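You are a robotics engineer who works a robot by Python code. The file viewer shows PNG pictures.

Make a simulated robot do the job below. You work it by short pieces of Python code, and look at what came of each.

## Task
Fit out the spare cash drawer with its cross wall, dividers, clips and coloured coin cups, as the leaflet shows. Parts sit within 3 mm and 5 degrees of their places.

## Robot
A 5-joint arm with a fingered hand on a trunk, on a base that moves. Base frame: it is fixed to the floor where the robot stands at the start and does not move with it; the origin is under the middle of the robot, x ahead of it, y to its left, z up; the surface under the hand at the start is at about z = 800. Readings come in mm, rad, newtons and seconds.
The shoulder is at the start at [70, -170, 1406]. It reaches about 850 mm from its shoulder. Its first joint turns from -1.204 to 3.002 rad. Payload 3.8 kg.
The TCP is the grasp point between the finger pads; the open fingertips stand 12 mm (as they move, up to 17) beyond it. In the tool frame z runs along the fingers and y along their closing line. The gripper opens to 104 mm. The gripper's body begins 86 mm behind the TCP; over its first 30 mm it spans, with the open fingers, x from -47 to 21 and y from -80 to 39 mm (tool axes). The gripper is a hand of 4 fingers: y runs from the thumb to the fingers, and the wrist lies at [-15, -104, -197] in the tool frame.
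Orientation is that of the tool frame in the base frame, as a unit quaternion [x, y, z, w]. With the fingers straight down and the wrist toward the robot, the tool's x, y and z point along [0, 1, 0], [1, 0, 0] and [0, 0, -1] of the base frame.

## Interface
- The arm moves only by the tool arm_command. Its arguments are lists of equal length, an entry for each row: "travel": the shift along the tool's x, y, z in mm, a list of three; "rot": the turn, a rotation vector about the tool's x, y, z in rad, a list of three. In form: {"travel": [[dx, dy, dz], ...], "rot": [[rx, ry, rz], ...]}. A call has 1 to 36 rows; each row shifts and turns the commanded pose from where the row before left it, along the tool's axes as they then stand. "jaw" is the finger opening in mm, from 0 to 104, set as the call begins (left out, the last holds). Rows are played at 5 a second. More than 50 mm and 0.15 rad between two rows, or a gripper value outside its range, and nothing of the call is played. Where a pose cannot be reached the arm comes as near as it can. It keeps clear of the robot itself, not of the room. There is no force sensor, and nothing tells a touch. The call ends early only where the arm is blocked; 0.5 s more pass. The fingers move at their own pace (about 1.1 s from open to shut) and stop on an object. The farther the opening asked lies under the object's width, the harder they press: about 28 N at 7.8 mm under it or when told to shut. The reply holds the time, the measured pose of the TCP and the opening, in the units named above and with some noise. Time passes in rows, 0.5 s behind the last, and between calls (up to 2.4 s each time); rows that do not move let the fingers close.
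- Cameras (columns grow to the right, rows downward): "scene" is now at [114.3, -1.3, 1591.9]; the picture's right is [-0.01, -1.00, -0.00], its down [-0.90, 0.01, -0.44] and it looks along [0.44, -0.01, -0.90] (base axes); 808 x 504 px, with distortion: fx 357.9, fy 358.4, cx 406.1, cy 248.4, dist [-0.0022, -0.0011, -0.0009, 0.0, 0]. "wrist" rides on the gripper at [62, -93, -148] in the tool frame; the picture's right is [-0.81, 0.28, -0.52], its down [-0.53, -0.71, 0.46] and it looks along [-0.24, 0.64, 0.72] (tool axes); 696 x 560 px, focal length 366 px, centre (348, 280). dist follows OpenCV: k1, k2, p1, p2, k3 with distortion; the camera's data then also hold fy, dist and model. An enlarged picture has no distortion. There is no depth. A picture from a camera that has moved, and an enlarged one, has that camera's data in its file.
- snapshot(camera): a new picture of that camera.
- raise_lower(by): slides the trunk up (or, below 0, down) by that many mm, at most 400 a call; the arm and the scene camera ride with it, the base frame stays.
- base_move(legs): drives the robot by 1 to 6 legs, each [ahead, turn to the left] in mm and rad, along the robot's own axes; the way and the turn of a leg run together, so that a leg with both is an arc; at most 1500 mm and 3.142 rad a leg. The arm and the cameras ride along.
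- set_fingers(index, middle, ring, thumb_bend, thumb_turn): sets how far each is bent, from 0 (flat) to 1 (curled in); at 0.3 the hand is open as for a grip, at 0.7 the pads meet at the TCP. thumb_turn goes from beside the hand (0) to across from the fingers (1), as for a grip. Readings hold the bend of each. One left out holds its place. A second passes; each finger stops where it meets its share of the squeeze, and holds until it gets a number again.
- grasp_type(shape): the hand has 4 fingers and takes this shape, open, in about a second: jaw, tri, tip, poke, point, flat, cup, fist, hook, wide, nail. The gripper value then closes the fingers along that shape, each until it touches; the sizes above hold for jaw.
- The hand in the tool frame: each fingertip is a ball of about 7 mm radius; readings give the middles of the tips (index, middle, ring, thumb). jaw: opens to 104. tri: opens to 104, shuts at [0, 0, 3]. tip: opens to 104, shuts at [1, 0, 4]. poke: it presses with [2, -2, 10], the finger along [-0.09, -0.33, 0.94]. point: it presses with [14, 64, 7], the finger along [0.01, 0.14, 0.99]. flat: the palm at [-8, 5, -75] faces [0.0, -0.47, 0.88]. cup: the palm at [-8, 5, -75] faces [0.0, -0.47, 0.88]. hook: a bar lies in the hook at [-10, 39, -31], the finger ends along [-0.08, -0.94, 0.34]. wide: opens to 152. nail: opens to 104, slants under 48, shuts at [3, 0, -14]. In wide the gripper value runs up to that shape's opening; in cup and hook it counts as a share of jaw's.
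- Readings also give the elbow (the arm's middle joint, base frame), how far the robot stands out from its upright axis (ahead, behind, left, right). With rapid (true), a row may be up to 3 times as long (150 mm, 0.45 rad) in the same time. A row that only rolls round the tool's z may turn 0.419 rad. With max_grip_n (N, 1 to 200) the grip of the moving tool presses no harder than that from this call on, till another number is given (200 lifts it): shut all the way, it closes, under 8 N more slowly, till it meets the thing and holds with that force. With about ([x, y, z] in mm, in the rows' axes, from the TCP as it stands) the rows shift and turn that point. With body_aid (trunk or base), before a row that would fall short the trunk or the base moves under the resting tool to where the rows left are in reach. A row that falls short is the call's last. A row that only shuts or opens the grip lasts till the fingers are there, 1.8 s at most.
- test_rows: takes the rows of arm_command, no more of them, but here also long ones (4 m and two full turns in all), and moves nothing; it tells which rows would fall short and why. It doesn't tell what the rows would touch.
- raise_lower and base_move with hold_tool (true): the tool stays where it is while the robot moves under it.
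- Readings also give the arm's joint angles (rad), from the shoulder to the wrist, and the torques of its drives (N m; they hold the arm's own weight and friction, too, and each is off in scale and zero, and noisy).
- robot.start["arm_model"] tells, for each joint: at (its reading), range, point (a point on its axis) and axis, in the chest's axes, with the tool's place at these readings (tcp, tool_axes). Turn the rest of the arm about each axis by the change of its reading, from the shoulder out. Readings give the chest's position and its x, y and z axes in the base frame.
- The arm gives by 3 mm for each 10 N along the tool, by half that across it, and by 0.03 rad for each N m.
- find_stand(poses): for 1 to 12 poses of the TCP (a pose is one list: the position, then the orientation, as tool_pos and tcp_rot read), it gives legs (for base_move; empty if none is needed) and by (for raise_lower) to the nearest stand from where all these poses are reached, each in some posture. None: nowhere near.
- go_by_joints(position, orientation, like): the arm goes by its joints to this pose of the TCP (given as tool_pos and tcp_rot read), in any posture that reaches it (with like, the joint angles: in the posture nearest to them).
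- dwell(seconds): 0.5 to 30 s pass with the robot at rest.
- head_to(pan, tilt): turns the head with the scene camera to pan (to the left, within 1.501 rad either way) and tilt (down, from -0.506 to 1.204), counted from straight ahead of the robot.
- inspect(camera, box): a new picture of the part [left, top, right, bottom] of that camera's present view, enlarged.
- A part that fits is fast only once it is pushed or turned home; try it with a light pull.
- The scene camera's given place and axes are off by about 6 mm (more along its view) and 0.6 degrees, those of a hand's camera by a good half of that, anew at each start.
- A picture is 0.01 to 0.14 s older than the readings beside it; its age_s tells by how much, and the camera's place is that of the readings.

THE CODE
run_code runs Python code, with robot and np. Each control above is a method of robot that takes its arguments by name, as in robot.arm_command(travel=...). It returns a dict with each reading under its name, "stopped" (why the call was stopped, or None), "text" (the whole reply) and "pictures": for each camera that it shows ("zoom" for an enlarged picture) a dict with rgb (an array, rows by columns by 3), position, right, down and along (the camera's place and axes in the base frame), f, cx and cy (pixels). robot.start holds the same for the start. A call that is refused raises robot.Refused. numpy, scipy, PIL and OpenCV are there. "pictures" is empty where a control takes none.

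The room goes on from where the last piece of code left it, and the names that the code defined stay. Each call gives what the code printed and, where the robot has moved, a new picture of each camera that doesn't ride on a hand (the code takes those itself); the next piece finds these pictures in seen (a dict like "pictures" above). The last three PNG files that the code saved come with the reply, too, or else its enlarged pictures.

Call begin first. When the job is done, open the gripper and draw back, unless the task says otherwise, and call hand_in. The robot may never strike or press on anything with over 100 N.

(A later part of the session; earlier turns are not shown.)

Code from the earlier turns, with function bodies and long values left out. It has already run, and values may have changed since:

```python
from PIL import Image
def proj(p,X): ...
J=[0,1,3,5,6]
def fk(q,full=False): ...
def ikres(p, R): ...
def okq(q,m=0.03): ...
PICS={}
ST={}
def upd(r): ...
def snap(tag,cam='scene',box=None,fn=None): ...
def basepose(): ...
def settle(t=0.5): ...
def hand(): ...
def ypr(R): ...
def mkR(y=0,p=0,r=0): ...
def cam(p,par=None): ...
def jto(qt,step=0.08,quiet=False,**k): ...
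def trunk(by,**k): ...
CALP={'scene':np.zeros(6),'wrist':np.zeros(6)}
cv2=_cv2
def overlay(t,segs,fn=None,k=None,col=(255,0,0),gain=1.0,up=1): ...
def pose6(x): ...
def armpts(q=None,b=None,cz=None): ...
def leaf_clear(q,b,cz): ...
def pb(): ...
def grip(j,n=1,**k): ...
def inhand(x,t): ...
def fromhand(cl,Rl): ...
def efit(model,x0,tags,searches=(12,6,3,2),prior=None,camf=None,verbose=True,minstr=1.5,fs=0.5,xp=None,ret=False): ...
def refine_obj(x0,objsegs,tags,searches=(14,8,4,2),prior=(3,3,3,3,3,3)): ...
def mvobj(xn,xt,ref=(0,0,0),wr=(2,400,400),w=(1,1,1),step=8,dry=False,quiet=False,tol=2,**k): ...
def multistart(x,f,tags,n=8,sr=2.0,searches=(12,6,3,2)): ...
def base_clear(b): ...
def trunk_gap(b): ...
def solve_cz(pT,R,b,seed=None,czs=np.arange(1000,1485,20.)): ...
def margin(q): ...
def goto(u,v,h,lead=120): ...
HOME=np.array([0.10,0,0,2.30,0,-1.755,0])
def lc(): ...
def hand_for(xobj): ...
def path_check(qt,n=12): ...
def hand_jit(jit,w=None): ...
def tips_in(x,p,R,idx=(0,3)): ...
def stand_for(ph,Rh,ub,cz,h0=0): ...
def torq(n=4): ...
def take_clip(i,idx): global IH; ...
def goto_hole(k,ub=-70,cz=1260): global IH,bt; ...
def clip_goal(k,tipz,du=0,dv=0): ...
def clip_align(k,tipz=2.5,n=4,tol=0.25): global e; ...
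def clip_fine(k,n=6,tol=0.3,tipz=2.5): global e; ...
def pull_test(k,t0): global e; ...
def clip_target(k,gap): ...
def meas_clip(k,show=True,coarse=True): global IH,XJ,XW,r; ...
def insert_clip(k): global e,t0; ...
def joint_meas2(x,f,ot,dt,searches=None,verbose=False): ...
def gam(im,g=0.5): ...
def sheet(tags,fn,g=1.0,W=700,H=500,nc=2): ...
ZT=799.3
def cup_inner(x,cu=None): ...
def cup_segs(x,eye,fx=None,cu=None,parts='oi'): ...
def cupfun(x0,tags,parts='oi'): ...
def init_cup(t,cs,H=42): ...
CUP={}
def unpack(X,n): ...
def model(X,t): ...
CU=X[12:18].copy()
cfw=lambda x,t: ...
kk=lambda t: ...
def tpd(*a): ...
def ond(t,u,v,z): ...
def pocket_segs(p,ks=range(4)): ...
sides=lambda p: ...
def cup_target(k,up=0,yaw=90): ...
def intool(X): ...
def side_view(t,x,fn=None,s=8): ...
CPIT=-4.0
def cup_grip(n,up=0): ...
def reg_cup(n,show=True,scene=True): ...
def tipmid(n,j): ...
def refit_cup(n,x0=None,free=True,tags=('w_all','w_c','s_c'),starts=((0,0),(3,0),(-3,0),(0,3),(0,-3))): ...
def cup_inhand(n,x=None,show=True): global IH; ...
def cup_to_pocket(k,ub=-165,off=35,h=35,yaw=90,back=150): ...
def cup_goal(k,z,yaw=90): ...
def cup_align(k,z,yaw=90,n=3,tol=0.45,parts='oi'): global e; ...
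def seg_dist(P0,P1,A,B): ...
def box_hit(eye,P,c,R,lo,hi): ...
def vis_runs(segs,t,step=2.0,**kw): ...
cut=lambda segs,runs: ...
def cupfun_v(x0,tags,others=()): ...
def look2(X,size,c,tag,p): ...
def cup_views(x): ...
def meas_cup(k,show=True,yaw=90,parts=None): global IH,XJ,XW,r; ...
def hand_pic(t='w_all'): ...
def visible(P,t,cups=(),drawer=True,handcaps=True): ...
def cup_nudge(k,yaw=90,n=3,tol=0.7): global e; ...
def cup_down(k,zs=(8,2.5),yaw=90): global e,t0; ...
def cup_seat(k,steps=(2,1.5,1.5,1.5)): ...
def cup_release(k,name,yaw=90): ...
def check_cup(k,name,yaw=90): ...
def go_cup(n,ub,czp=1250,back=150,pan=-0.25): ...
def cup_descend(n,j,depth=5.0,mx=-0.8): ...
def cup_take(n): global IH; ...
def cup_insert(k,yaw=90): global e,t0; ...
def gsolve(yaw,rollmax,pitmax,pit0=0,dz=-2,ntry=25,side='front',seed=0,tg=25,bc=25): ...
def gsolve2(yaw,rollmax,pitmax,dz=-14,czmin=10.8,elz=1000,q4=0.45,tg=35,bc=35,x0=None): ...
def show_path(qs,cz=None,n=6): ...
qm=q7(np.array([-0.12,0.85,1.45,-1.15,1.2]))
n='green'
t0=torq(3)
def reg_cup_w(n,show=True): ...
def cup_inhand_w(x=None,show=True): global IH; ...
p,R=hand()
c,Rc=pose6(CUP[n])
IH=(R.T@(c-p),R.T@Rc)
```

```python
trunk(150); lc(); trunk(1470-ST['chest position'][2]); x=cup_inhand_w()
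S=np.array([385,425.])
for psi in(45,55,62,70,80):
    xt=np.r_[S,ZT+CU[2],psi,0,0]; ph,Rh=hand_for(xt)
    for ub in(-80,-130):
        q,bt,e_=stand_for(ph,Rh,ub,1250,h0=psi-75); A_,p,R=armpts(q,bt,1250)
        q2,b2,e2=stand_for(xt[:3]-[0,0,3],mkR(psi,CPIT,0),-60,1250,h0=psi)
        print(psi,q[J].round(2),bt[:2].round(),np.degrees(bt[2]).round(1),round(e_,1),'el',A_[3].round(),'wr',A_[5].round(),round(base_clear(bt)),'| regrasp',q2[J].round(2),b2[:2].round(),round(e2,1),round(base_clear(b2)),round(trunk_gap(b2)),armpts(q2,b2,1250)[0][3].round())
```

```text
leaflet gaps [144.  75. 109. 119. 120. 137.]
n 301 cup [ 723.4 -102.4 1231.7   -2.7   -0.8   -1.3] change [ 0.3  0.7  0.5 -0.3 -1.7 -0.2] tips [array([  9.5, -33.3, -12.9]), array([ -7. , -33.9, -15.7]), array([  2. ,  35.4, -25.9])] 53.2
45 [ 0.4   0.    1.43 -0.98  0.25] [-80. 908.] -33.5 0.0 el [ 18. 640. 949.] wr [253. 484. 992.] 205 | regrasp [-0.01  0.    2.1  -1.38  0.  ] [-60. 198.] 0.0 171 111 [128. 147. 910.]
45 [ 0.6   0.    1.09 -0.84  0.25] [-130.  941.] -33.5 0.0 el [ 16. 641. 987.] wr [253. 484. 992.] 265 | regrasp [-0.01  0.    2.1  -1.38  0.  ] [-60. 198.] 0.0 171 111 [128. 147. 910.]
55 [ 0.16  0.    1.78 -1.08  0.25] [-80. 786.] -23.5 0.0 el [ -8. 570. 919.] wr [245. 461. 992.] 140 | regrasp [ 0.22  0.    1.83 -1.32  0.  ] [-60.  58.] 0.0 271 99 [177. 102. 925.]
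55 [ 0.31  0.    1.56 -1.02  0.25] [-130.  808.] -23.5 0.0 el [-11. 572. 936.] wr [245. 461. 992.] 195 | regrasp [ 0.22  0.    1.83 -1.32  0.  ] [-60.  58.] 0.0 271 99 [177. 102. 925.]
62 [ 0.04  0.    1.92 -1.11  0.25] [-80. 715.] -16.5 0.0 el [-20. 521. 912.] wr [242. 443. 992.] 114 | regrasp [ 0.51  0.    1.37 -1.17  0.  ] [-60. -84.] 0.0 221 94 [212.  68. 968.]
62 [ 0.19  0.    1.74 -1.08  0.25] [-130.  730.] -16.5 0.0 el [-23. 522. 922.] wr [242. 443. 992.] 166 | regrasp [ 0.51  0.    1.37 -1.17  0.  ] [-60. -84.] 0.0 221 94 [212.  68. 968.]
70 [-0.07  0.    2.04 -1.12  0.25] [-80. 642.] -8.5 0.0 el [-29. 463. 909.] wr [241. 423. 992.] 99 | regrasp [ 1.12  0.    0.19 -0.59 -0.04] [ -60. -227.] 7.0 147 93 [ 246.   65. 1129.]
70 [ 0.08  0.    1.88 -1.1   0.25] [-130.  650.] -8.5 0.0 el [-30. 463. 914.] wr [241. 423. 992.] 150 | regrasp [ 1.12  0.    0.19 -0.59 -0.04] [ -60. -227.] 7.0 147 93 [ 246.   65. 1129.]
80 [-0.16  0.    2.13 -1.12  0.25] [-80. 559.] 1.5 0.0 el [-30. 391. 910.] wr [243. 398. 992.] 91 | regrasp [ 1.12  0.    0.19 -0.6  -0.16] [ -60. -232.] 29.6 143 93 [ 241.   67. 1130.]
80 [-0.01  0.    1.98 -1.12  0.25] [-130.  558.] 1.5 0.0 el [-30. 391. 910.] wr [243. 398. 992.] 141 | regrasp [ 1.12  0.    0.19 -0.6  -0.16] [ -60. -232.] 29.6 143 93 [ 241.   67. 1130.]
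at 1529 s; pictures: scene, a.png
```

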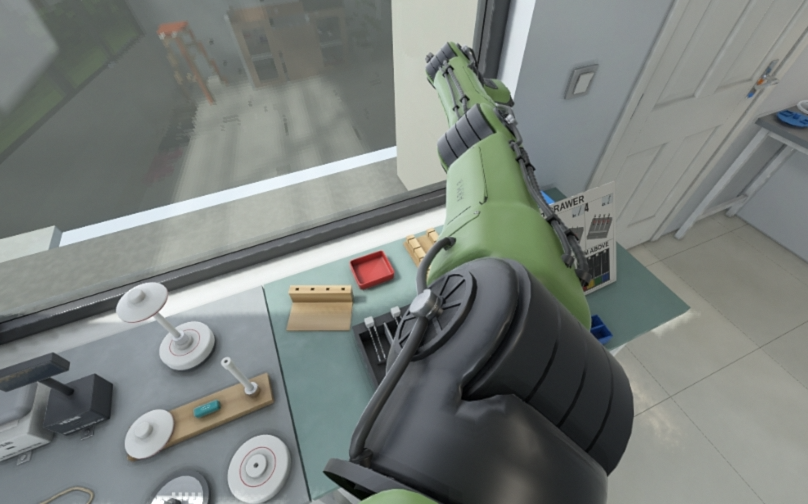

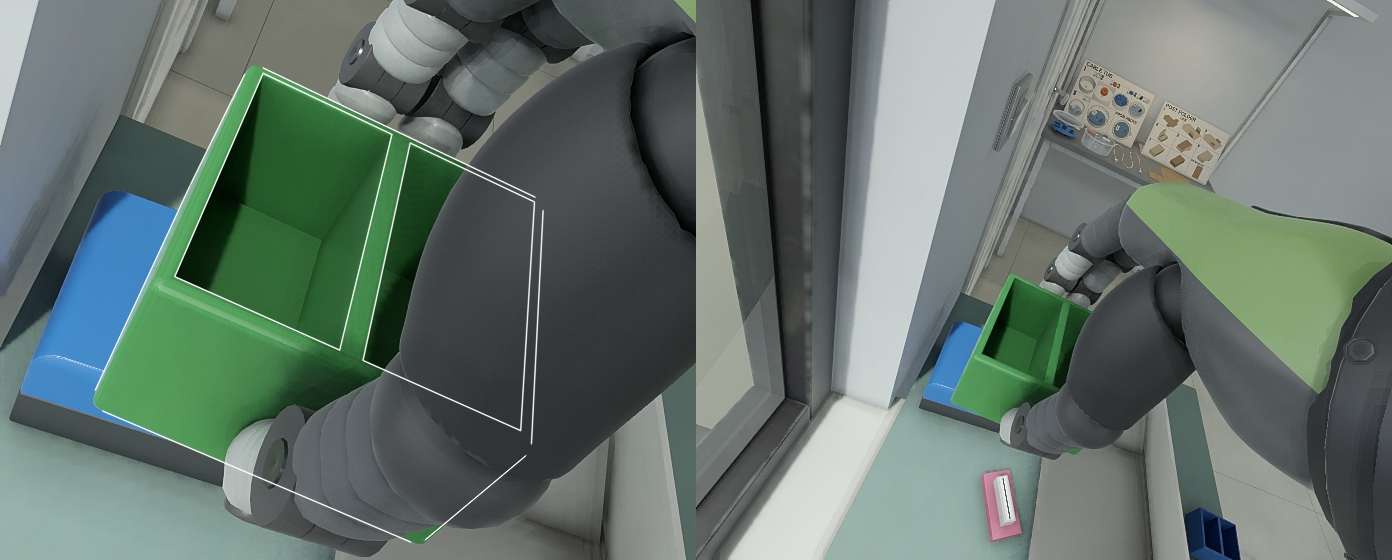

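```python
jto(qm,step=0.05); qh=HOME.copy(); qh[5]=-1.55; qh[6]=0.25
P,l=path_check(qh); jto(qh,step=0.05)
x=cup_inhand_w()
upd(robot.base_move(legs=[[-220.0,0.0]])); settle(); pb()
```

```text
hand T [651.7 195.2 994.8] ypr [-19.62 -10.21 -11.37] open 52.1 q [-0.122  0.848  1.452 -1.148  1.204] base [-38.9 391.6] 41.22 chest z 1471.5
path: tcp min [428. 194. 982.] max [ 651.  606. 1158.] leaflet gap 178
hand T [ 425.5  607.3 1154.6] ypr [ 29.79 -10.35  10.89] open 52.1 q [ 0.096 -0.003  2.3   -1.548  0.248] base [-39.1 392. ] 41.22 chest z 1471.5
n 335 cup [ 423.7  605.4 1170.7  120.3    0.2   -0.2] change [ 0.2  0.  -0.3  0.3  0.1 -0.4] tips [array([  9.4, -33.1, -12.9]), array([ -7. , -33.5, -15.7]), array([  2.4,  35.8, -25.4])] 52.1
base [-206.3  247. ] 41.14
at 1544 s; pictures: scene, a.png
```

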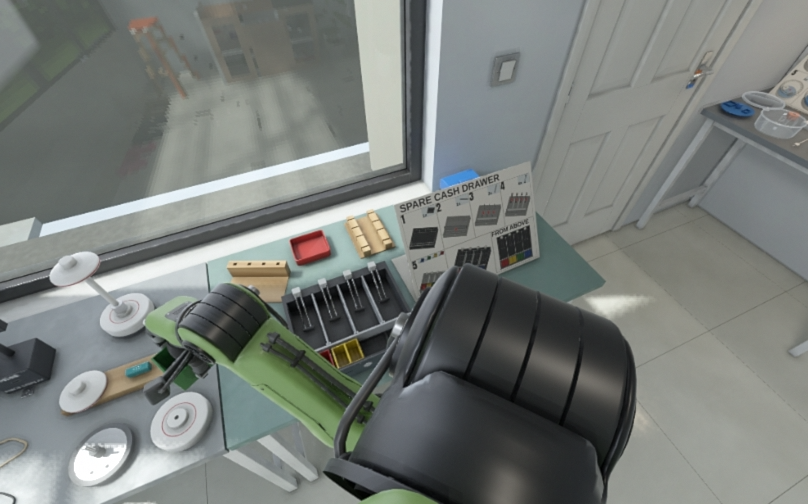

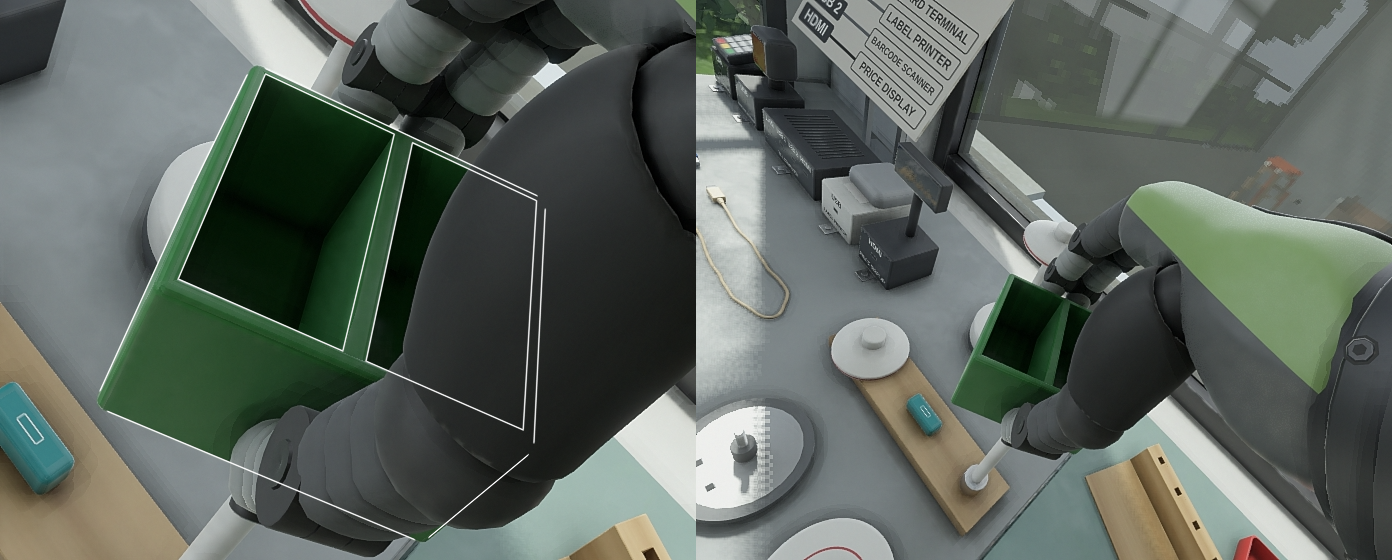

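```python
upd(robot.head_to(pan=0.9,tilt=1.0)); settle(); p=snap('t','scene'); k_=cam(p); im=p['rgb'].copy()
for cx_,cy_,col in((-148,922,(255,0,0)),(-80,880,(255,255,0))):
    P=np.array([[cx_+385*np.cos(a),cy_+385*np.sin(a),0] for a in np.linspace(0,2*np.pi,60)]); 
    for uv in proj(k_,P): cv2.circle(im,(int(uv[0]),int(uv[1])),2,col,-1)
Image.fromarray(im).save('a.png')
```

```text
at 1547 s; pictures: scene, a.png
```

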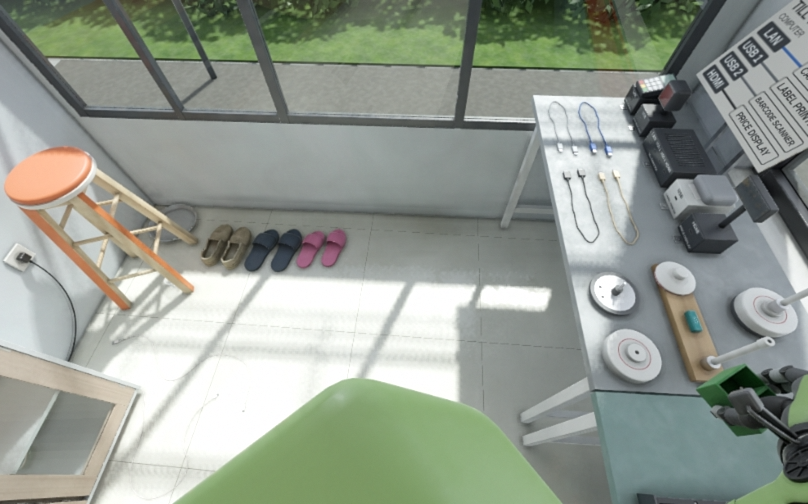

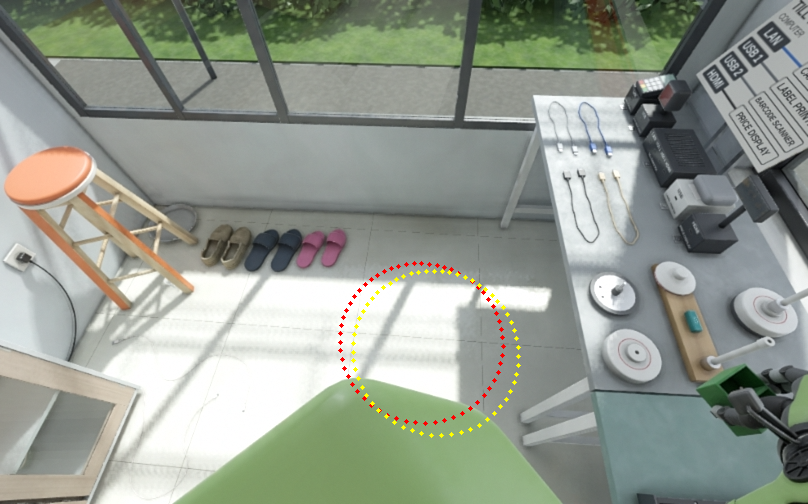

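```python
psi=47; xt=np.r_[S,ZT+CU[2],psi,0,0]; ph,Rh=hand_for(xt); q,bt,e_=stand_for(ph,Rh,-80,1250,h0=psi-75); print(q,bt,e_)
goto(bt[0],bt[1],np.degrees(bt[2]),lead=90); upd(robot.head_to(pan=-0.25,tilt=1.0)); settle()
x=cup_inhand_w(show=False)
x1=xt.copy(); x1[2]+=ST['chest position'][2]-1250
mvobj(x,x1,step=12,wr=(300,300,300),w=(.3,.3,1),tol=15)
trunk(1290-ST['chest position'][2]); x=cup_inhand(n)
```

```text
[ 0.35   0.     0.     1.509  0.    -1.017  0.258] [-80.    882.888  -0.552] 5.684341886080802e-14
base [-80.6 881.9] -31.55
n 359 cup [ 260.4  502.6 1171.3   47.3    1.2   -0.1] change [ 0.8  0.1 -0.2 -0.1  0.8  0.3] tips [array([  9.6, -32.8, -12.1]), array([ -6.6, -33.1, -16. ]), array([  2.1,  36.1, -25.4])] 51.2
 plan resid [2.88 4.73 0.  ] [-0.12  0.07 -0.15] q [ 0.341 -0.008  1.517 -1.007  0.265]
n 354 cup [387.3 429.6 878.9  46.6   0.2   0. ] change [ 0.  -0.  -0.1 -0.1  0.5 -0.1]
 tips [array([  9.7, -32.7, -12. ]), array([ -6.4, -33.1, -16. ]), array([  2.2,  36.2, -25.2])] 51.1
at 1575 s; pictures: scene, a.png
```

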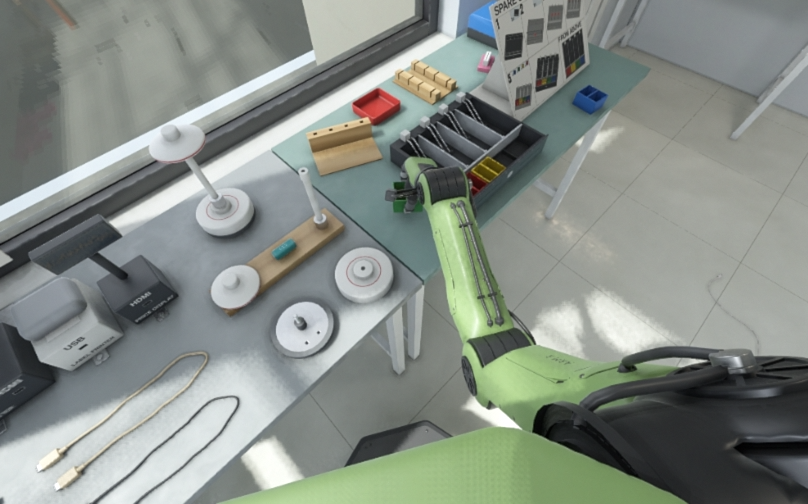

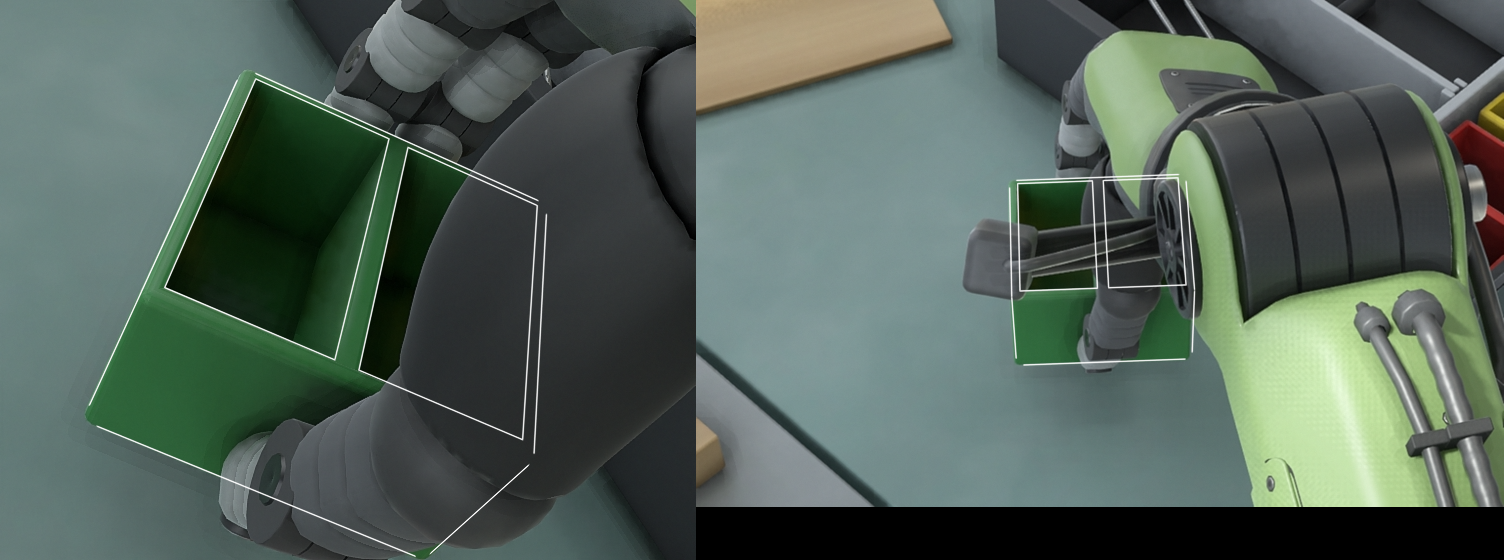

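```python
t0=torq(3); trunk(-(x[2]-(ZT+CU[2])-2.5)); print(torq(2)-t0)
print(cup_seat(0,steps=(2,1.2,1.2,1.2)))
x=cup_inhand(n,show=False)
grip(74,n=4); trunk(15); trunk(45)
CUP[n]=np.r_[x[:2],ZT+CU[2],x[3],0,0]
cup_views(CUP[n]); X,k_=refit_cup(n,starts=((0,0),)); print(k_,X[:6].round(2))
CUP[n]=np.r_[X[:2],ZT+CU[2],X[3],0,0]
```

```text
[0.12 0.35 0.01 0.01 0.01]
2 [-0.17 -0.1   0.01 -0.08  0.01] [ 40.8 238.2 -33.9]
1.2 [-1.91  0.18 -0.71 -0.54 -0.04] [ 41.9 238.8 -34. ]
True
n 360 cup [388.4 431.7 841.7  46.5   0.6  -0.1] change [-0.   0.3  0.6 -0.   0.4 -0.2]
 tips [array([  9.6, -32.9, -12.7]), array([ -6.5, -33.2, -16.9]), array([  2.2,  36.1, -25.7])] 51.1
open 74.4 [0.41, 0.42, 0.95, 0.42, 0.99] [[9.1, 44.7, 3.6], [-7.9, 43.9, 3.9], [-25.9, -7.0, -56.2], [-0.2, -46.0, 2.4]]
613 [387.29 431.33 840.66  46.55  -0.09  -0.12]
at 1589 s; pictures: scene, a.png
```

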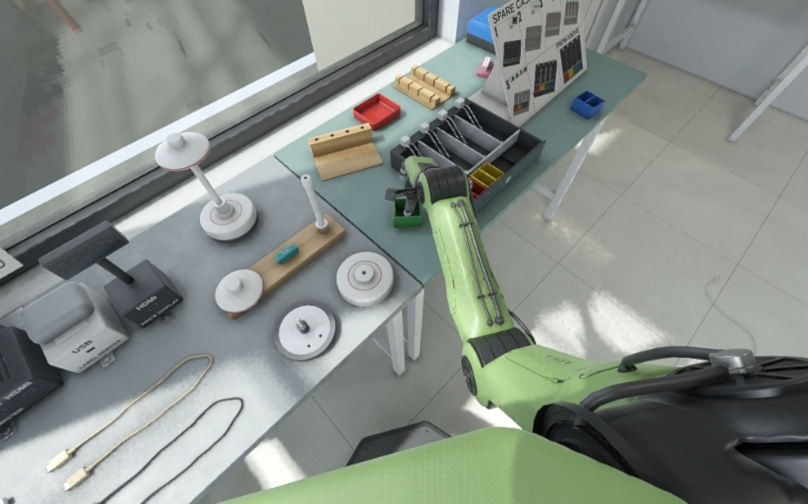

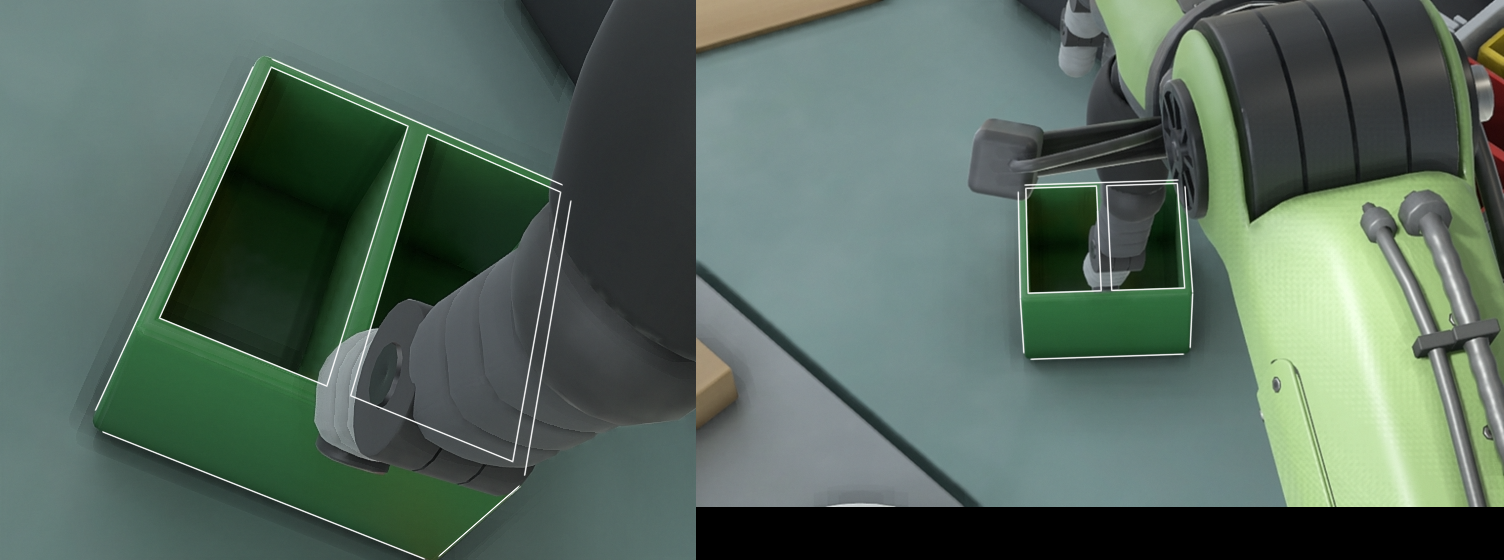

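```python
trunk(1420-ST['chest position'][2]); grip(9,n=5)
j=go_cup(n,-100,back=130)
```

```text
open 8.1 [0.66, 0.67, 0.95, 0.67, 1.0] [[9.3, 11.3, 4.7], [-9.0, 12.4, 4.5], [-25.1, -7.3, -54.7], [0.0, -12.1, 3.0]]
path: tcp min [224. 430. 994.] max [ 389.  515. 1077.] leaflet gap 386
hand T [ 222.7  514.6 1076.3] ypr [-31.24   0.06  -0.32] open 8.1 q [ 0.099  0.002  2.3   -1.756 -0.007] base [-80.1 882.3] -31.55 chest z 1419.5
base [-100.   140.4] 46.6
 resid [ 0. -0.  0.] [0.16 0.   0.  ]
hand T [ 386.7  431.3 1006.7] ypr [46.53 -4.06  0.02] open 8.1 q [ 0.187  0.     1.862 -1.33   0.003] base [-99.9 140.6] 46.6 chest z 1419.8
hand T [386.1 432.4 875.8] ypr [46.55 -4.08 -0.  ] open 8.1 q [ 0.187  0.     1.862 -1.332  0.002] base [-99.7 141.2] 46.6 chest z 1291.0
leaflet gaps [260. 274. 332. 356. 375. 364.]
n 519 jit [ 1.84  0.94 -0.01] tips [array([11.2,  9.1, 32. ]), array([12.3, -9.2, 32.2]), array([-12.2,  -0.2,  32. ])] [46.5 -4.   0.1]
at 1627 s; pictures: scene, a.png
```

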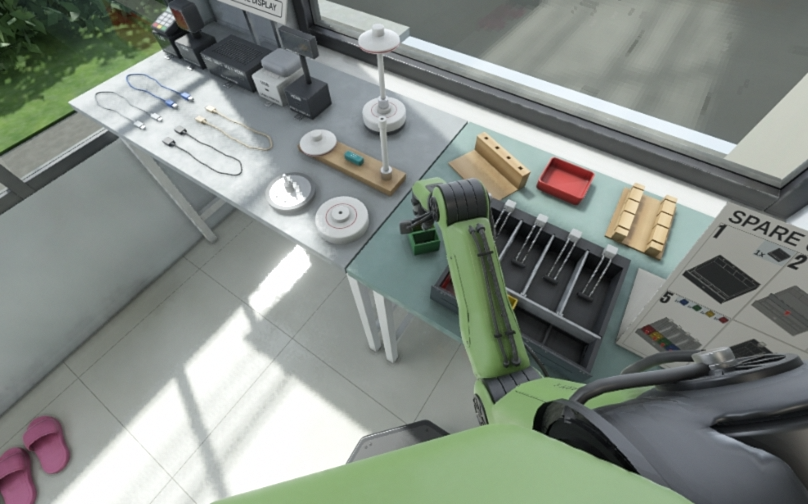

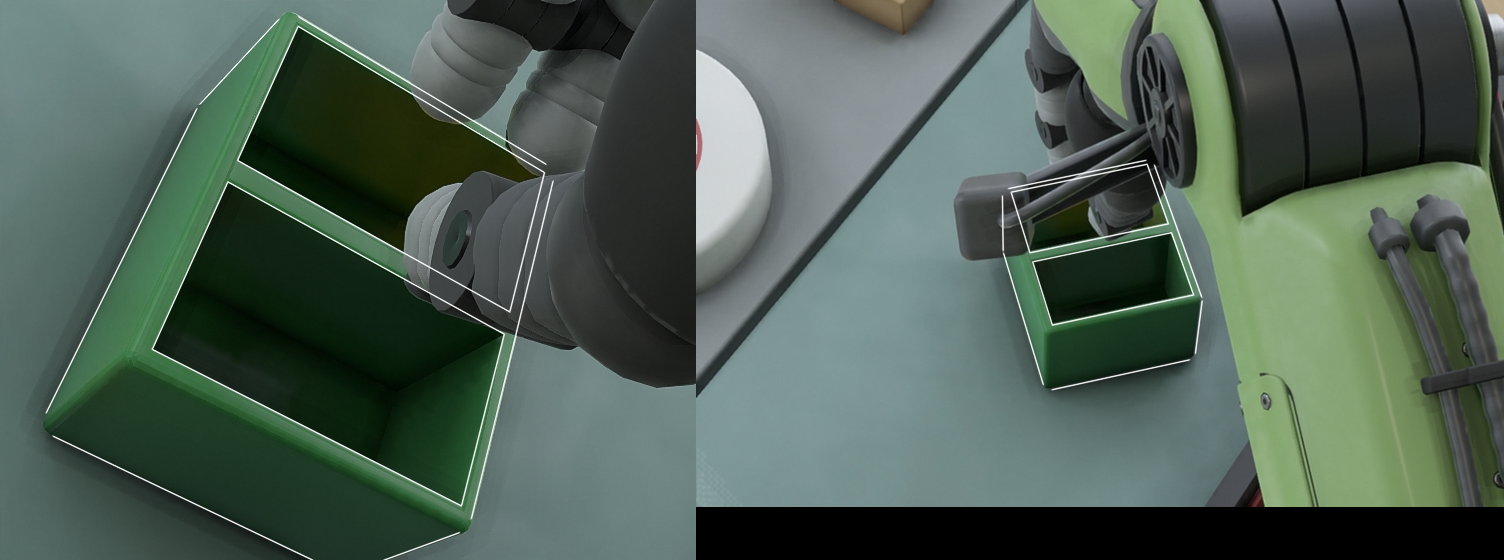

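```python
j=cup_descend(n,j,depth=5.2)
m=tipmid(n,j)
if abs(m[0]+0.8)<1.6 and -6.5<m[2]<-4.0: x=cup_take(n)
```

```text
n 450 jit [-0.31  0.87 -0.02] tips [array([11. ,  8.9,  9.7]), array([12. , -9.4, 10. ]), array([-12.5,  -0.4,   9.8])] [46.5 -4.   0.1]
mid [ 0.3   -0.325  9.825]
n 430 jit [ 0.58 -0.19  0.24] tips [array([10.6,  8.8, -5.6]), array([11.6, -9.5, -5.4]), array([-12.9,  -0.5,  -5.6])] [46.5 -4.   0.1]
mid [-0.9   -0.425 -5.55 ]
open 0.1 [0.7, 0.7, 1.0, 0.69, 1.0] [[9.5, 4.5, 4.3], [-8.9, 6.5, 3.6], [-25.2, -4.7, -64.9], [-0.2, -9.4, 2.8]]
open 0.1 [0.7, 0.7, 1.0, 0.7, 1.0] [[9.5, 4.5, 4.3], [-9.2, 5.8, 4.3], [-25.1, -5.3, -65.7], [-0.1, -7.6, 2.8]]
n 412 cup [386.7 431.7 856.7  49.3   0.1  -1. ] change [-1.  -0.9 -0.1  2.7  0.2 -1.1]
 tips [array([ 5.3,  9. , -5.7]), array([ 5.7, -9.8, -6. ]), array([-7.4, -0. , -5.3])] 0.1
at 1635 s; pictures: scene, a.png
```

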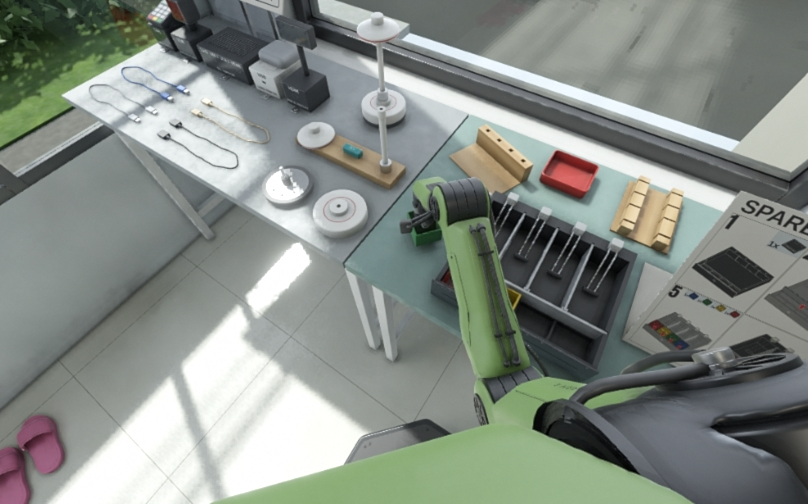

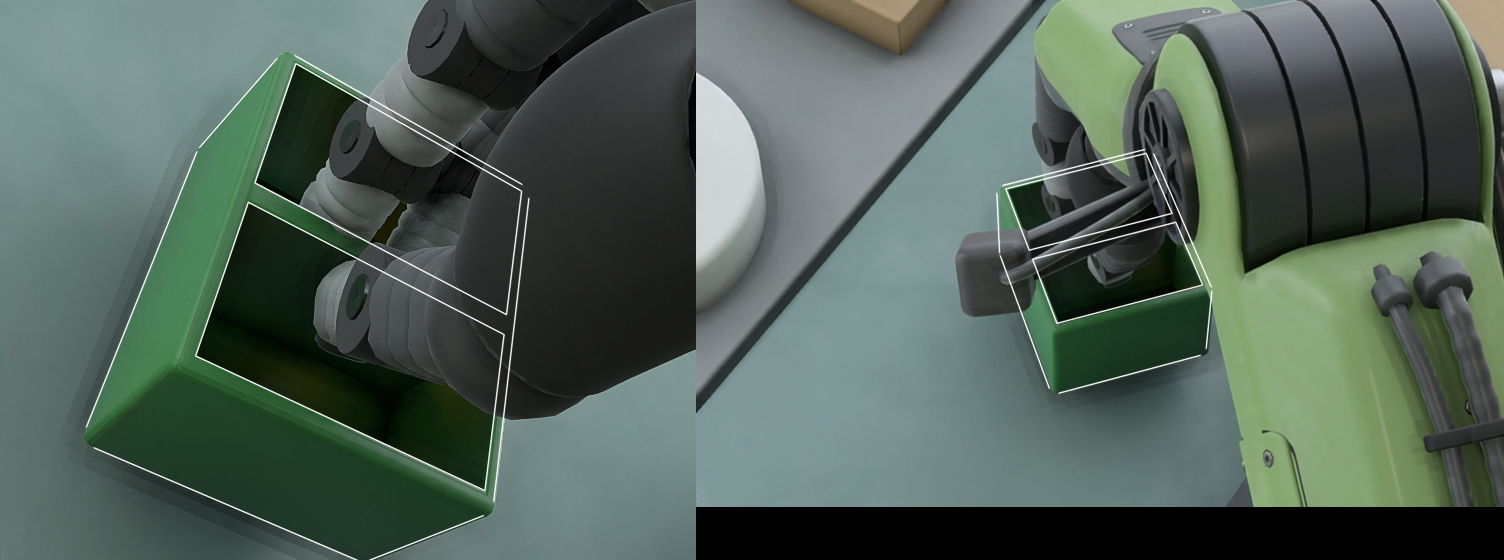

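```python
k=2
trunk(1440-ST['chest position'][2]); qh=HOME.copy(); qh[5]=-1.685; jto(qh,step=0.05)
czq=cup_to_pocket(2,back=170)
x=fromhand(*IH); trunk(915-x[2]); e=meas_cup(k); lc()
```

```text
hand T [ 330.8  373.2 1105.6] ypr [46.67 -4.19  0.18] open 0.1 q [ 0.098 -0.002  2.304 -1.682  0.002] base [-100.6  140.4] 46.6 chest z 1440.4
base [-163.9  190.2] 34.93
n 395 cup [ 303.6  331.8 1105.3   37.     0.6   -0.9] change [ 0.2  0.5  0.1 -0.6  0.4  0. ]
 tips [array([ 4.8,  8.7, -5.8]), array([ 5.9, -9.1, -6.1]), array([-9. ,  0.5, -5.5])] 0.1
Traceback (most recent call last):
  File "code217", line 3, in <module>
    czq=cup_to_pocket(2,back=170)
  File "code180", line 7, in cup_to_pocket
    cz,qt=solve_cz(ph,Rh,b,czs=np.arange(1000,1485,10.))[0]; print(round(cz),qt[J],margin(qt),ypr(Rh),leaf_clear(qt,b,cz).round())
          ~~~~~~~~^^^^^^^^^^^^^^^^^^^^^^^^^^^^^^^^^^^^^^
  File "code66", line 15, in solve_cz
    cur=ikres(pc-[0,0,cz],Rc)
  File "code6", line 15, in ikres
    W=p+R@WT-S; a7=R@A7T
      ~~~~~~^~
ValueError: operands could not be broadcast together with shapes (3,) (2,)
at 1658 s; pictures: scene, 7864_zoom.png, 7865_zoom.png
```

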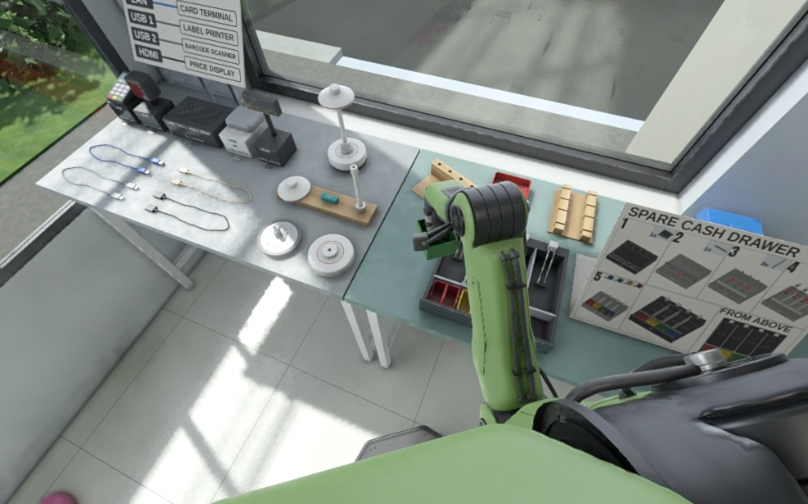

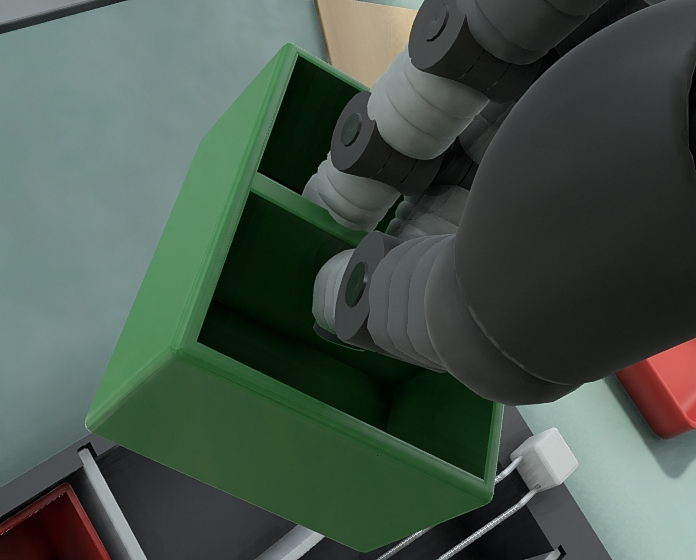

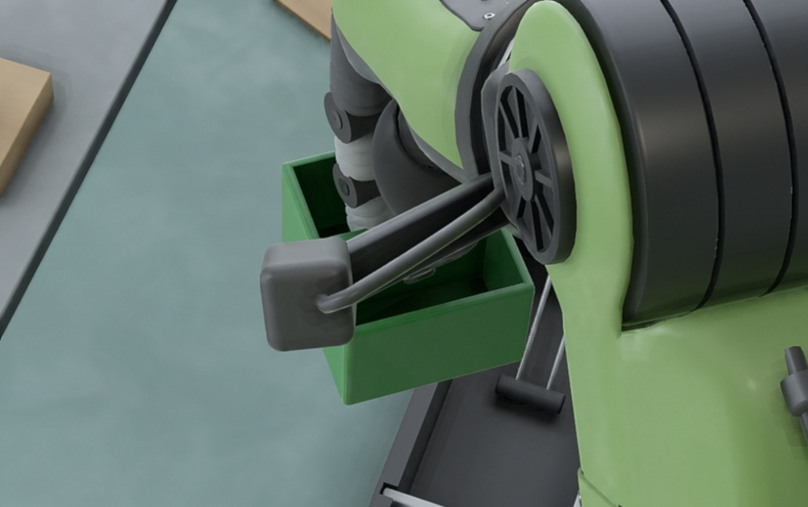

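```python
qn=np.array(ST['joint angles']); p,R,pts=fk(qn,True); print(pts)
am=robot.start['arm_model']; print(am)
```

```text
{0: array([  70. , -100. ,    0.1]), 1: array([  70.018, -169.2  ,    0.11 ]), 3: array([ 133.106, -168.638, -334.767]), 5: array([ 346.19 , -168.884, -145.534]), 6: array([ 382.41 , -168.822, -186.897])}
{'at': [-0.92502, 1.96664, 0.0, 1.8483, -0.00017, -0.27751, 1.96664], 'range': [[-1.15192, 2.96706], [-0.40143, 2.56563], [0.0, 0.0], [0.03491, 2.51327], [0.0, 0.0], [-2.00713, 2.00713], [-3.00197, 3.00197]], 'point': [[70.0, -100.0, 0.1], [70.0, -169.2, 0.1], [101.3, -263.2, 23.8], [192.4, -482.4, 55.3], [250.9, -485.8, -20.0], [346.2, -437.1, -180.3], [379.3, -437.1, -224.2]], 'axis': [[0.0, -1.0, 0.0003], [-0.6019, 0.0002, 0.7986], [0.0, 0.0, 0.0], [0.7368, 0.3858, 0.5552], [0.0, 0.0, 0.0], [0.7368, 0.3858, 0.5552], [0.6019, -0.0002, -0.7986]], 'slides': [False, False, False, False, False, False, False], 'tcp': [450.7, -422.2, -377.5], 'tool_axes': [[-0.0001, 1.0, -0.0003], [1.0, 0.0001, 0.0], [0.0, -0.0003, -1.0]]}
at 1658 s; pictures: none, as the robot has not moved
```

```python
S=np.array([70.0,-169.2,0.1]); p,R=fk(qn); res=ikres(p,R); print([(round(a,2),q[J].round(3)) for a,q in res if okq(q,0.0)],qn[J])
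def swing_in(k,yaw=90):
    ph,Rh=hand_for(cup_target(k,0,yaw)); b=basepose()
    cz,qt=solve_cz(ph,Rh,b,czs=np.arange(1000,1485,10.))[0]; print(round(cz),qt[J],margin(qt),ypr(Rh),leaf_clear(qt,b,cz).round(),(armpts(qt,b,cz)[1]-ph).round(2))
    P,l=path_check(qt); assert P[:,2].min()>985 and l>40
    jto(qt); upd(robot.head_to(pan=-0.7,tilt=1.0)); settle()
    x=cup_inhand(n); return cz
czq=swing_in(2)
x=fromhand(*IH); trunk(915-x[2]); e=meas_cup(k); lc()
```

```text
[(np.float64(-2.06), array([ 0.106, -0.002,  2.299, -1.686,  0.002]))] [ 0.099 -0.002  2.302 -1.682  0.002]
1227 [-0.897  1.863  1.997  0.169  1.149] 0.2551798669883887 [87.523 -4.588  1.102] [278. 118. 110. 121. 127. 136.] [ 0.12 -0.09  0.09]
path: tcp min [ 305.  145. 1063.] max [ 419.  330. 1106.] leaflet gap 136
hand T [ 311.7  155.8 1062.9] ypr [87.58 -4.67  1.17] open 0.1 q [-0.897  1.862  1.998  0.169  1.148] base [-163.9  190.2] 34.93 chest z 1439.9
n 391 cup [ 310.8  156.6 1064.9   89.5    0.5   -0.4] change [-0.3  0.3 -0.1 -0.4  0.6 -0.5]
 tips [array([ 5.9,  8.6, -6.3]), array([ 5.7, -8.9, -6.1]), array([-8.8,  0.7, -5.6])] 0.1
bottom [ 0.17 -0.3  63.51] top [-0.29  0.2  55.48] ypr [89.14  0.69 -0.66] n 310 1275 jit [ 0.3  0.2 -0.4] drawer [347.74 191.63] s [12.  2.  3.]
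leaflet gaps [319. 150. 138. 148. 146. 167.]
at 1671 s; pictures: scene, a.png
```

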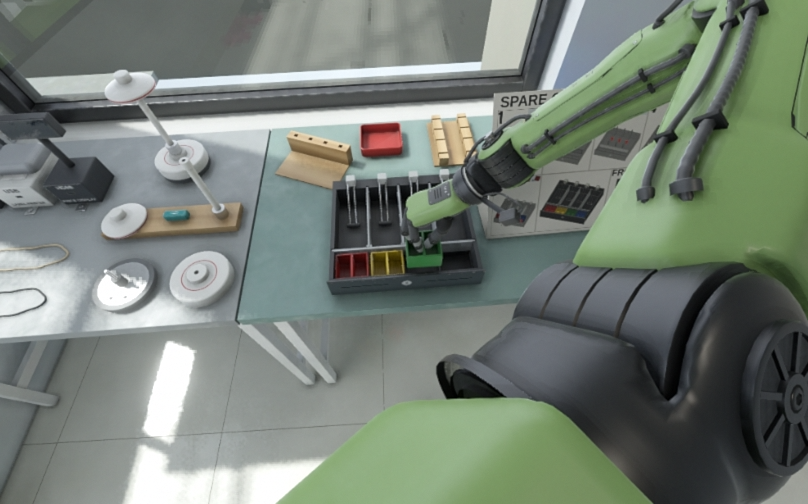

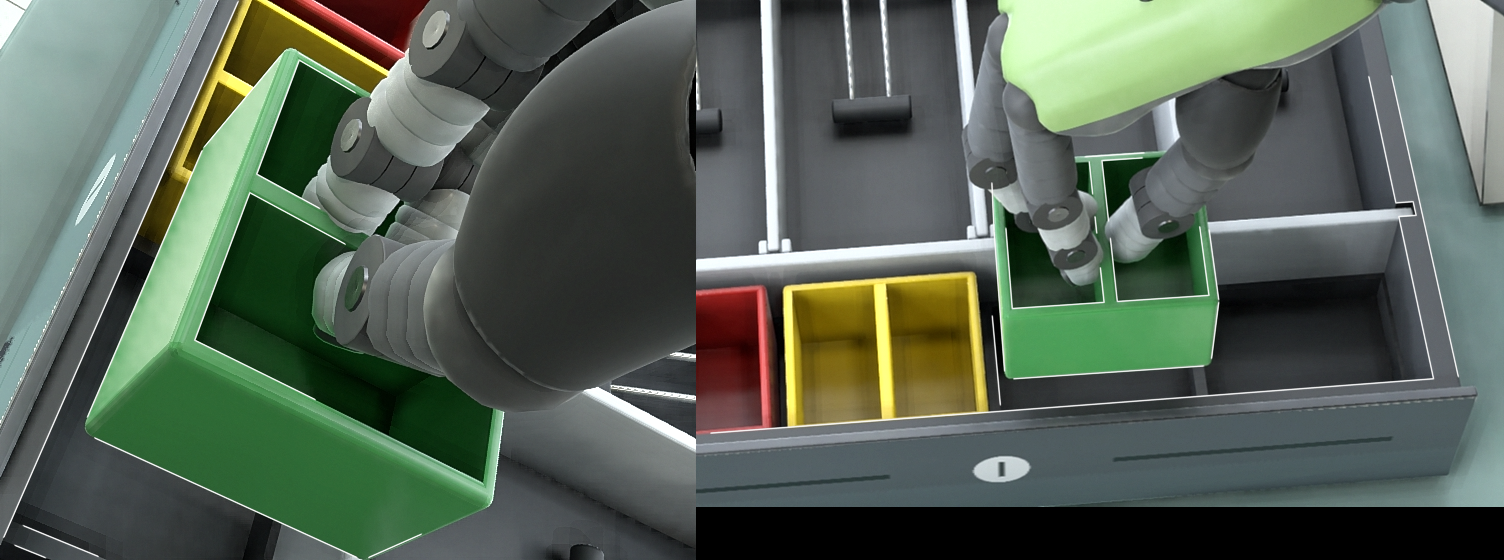

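```python
ok=cup_insert(2); print(ok)
```

```text
[-0.2  -0.04 -0.15 -0.01  0.01]
bottom [-0.39 -0.97 15.47] top [-0.2   0.14  7.43] ypr [90.67  1.55  0.27] n 213 1086 jit [ 0.2 -0.  -0. ] drawer [347.65 191.65] s [13.  1.  4.]
 mv6 trunk -0.7 resid [-0. -0.] [ 0. -0. -0.] marg 0.26
bottom [-0.22 -0.18 16.27] top [0.02 0.93 8.23] ypr [90.7   1.55  0.36] n 207 1167 jit [ 0.   1.3 -1.5] drawer [347.74 191.66] s [12.  2.  3.]
[ 0.01 -0.06  0.17  0.03  0.03]
bottom [-0.09 -0.31  7.64] top [ 0.54 -0.66 -0.39] ypr [90.56 -0.5   0.87] n 203 1031 jit [ 0.6 -1.2 -0.1] drawer [347.82 191.62] s [12.  2.  5.]
[0.25 0.04 0.02 0.03 0.03]
2 [ 0.03 -0.14 -0.04 -0.03 -0.02] [-34.5 -36.   -9.1]
1.5 [-0.75 -0.4  -0.26 -0.39 -0.06] [-35.5 -35.6 -10. ]
1.5 [-1.89 -0.14 -0.23 -0.53 -0.08] [-34.4 -35.1 -12.1]
bottom [ 0.79  0.81 -0.24] top [ 0.4   0.66 -8.27] ypr [89.99 -0.21 -0.54] n 151 1058 jit [ 0.1 -0.3 -1.3] drawer [347.8  191.64] s [12.  2.  4.]
True
at 1690 s; pictures: scene, a.png
```

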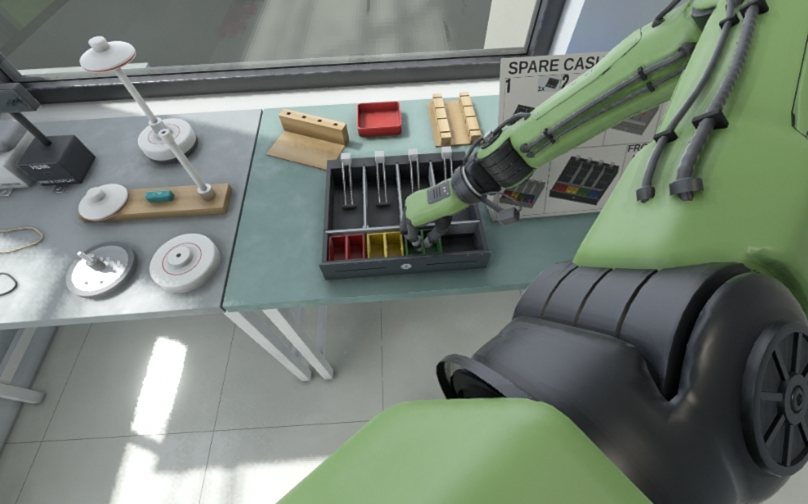

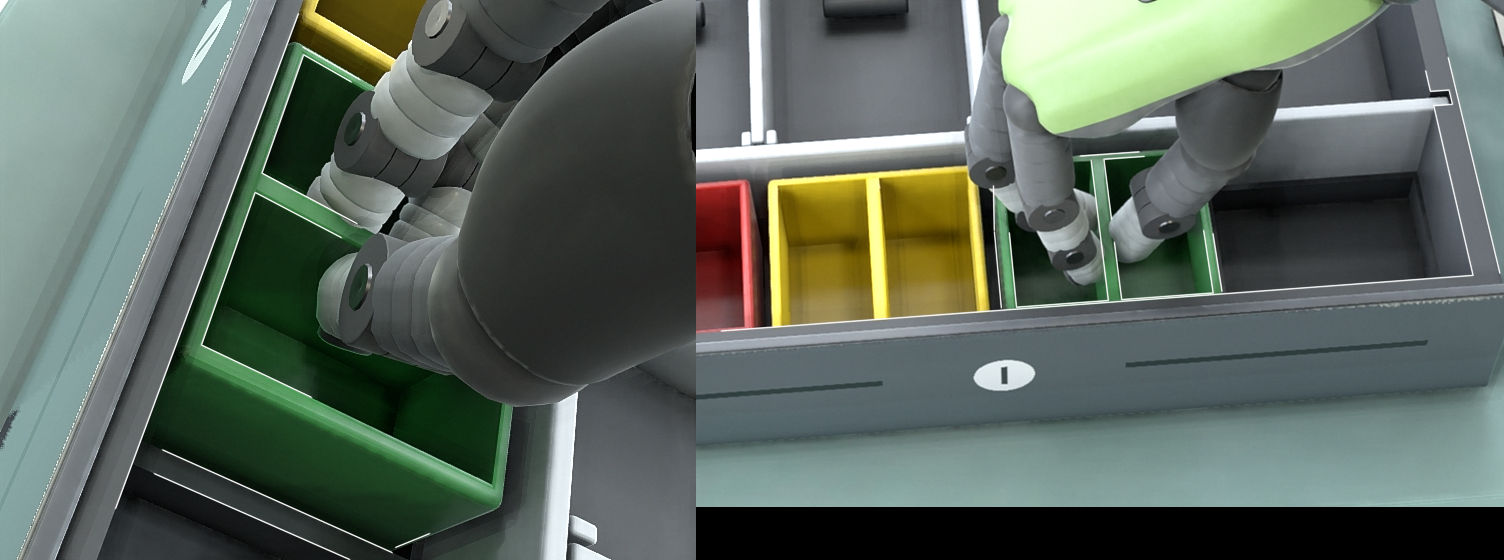

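```python
trunk(1.5); cup_release(2,'green')
import shutil; shutil.copy('a.png','b.png')
n='blue'; j=go_cup(n,-160,back=170)
```

```text
open 7.1 [0.66, 0.68, 1.0, 0.67, 1.0] [[10.0, 10.8, 4.4], [-9.5, 10.5, 3.0], [-24.4, -4.9, -62.5], [-0.8, -11.9, 3.3]]
green top centre off [ 0.29  0.42 -0.05] ypr [89.9   0.1  -0.33] 820
path: tcp min [ 294.  141. 1044.] max [ 420.  323. 1079.] leaflet gap 124
hand T [ 294.6  322.4 1080. ] ypr [35.1  -0.06 -0.17] open 7.2 q [ 0.101  0.     2.299 -1.752 -0.002] base [-163.7  190.8] 34.93 chest z 1421.5
base [-161.1  -16.7] -6.78
 resid [-0. -0.  0.] [ 0. -0.  0.]
hand T [ 284.7 -224.4 1007.9] ypr [-6.81 -3.7  -0.05] open 7.2 q [-0.028  0.002  2.128 -1.389  0.002] base [-160.5  -16.8] -6.78 chest z 1421.8
hand T [ 284.7 -224.3  877.5] ypr [-6.76 -3.72 -0.03] open 7.2 q [-0.028  0.     2.129 -1.393  0.   ] base [-160.7  -17.1] -6.78 chest z 1290.0
leaflet gaps [429. 269. 178. 113.  86. 245.]
n 525 jit [-0.09  0.61 -0.14] tips [array([ 8.7, 11.3, 32.8]), array([ 9.7, -7.7, 33.8]), array([-14.1,   0.5,  32.5])] [-6.8 -3.5  0.1]
at 1730 s; pictures: scene, b.png, a.png
```

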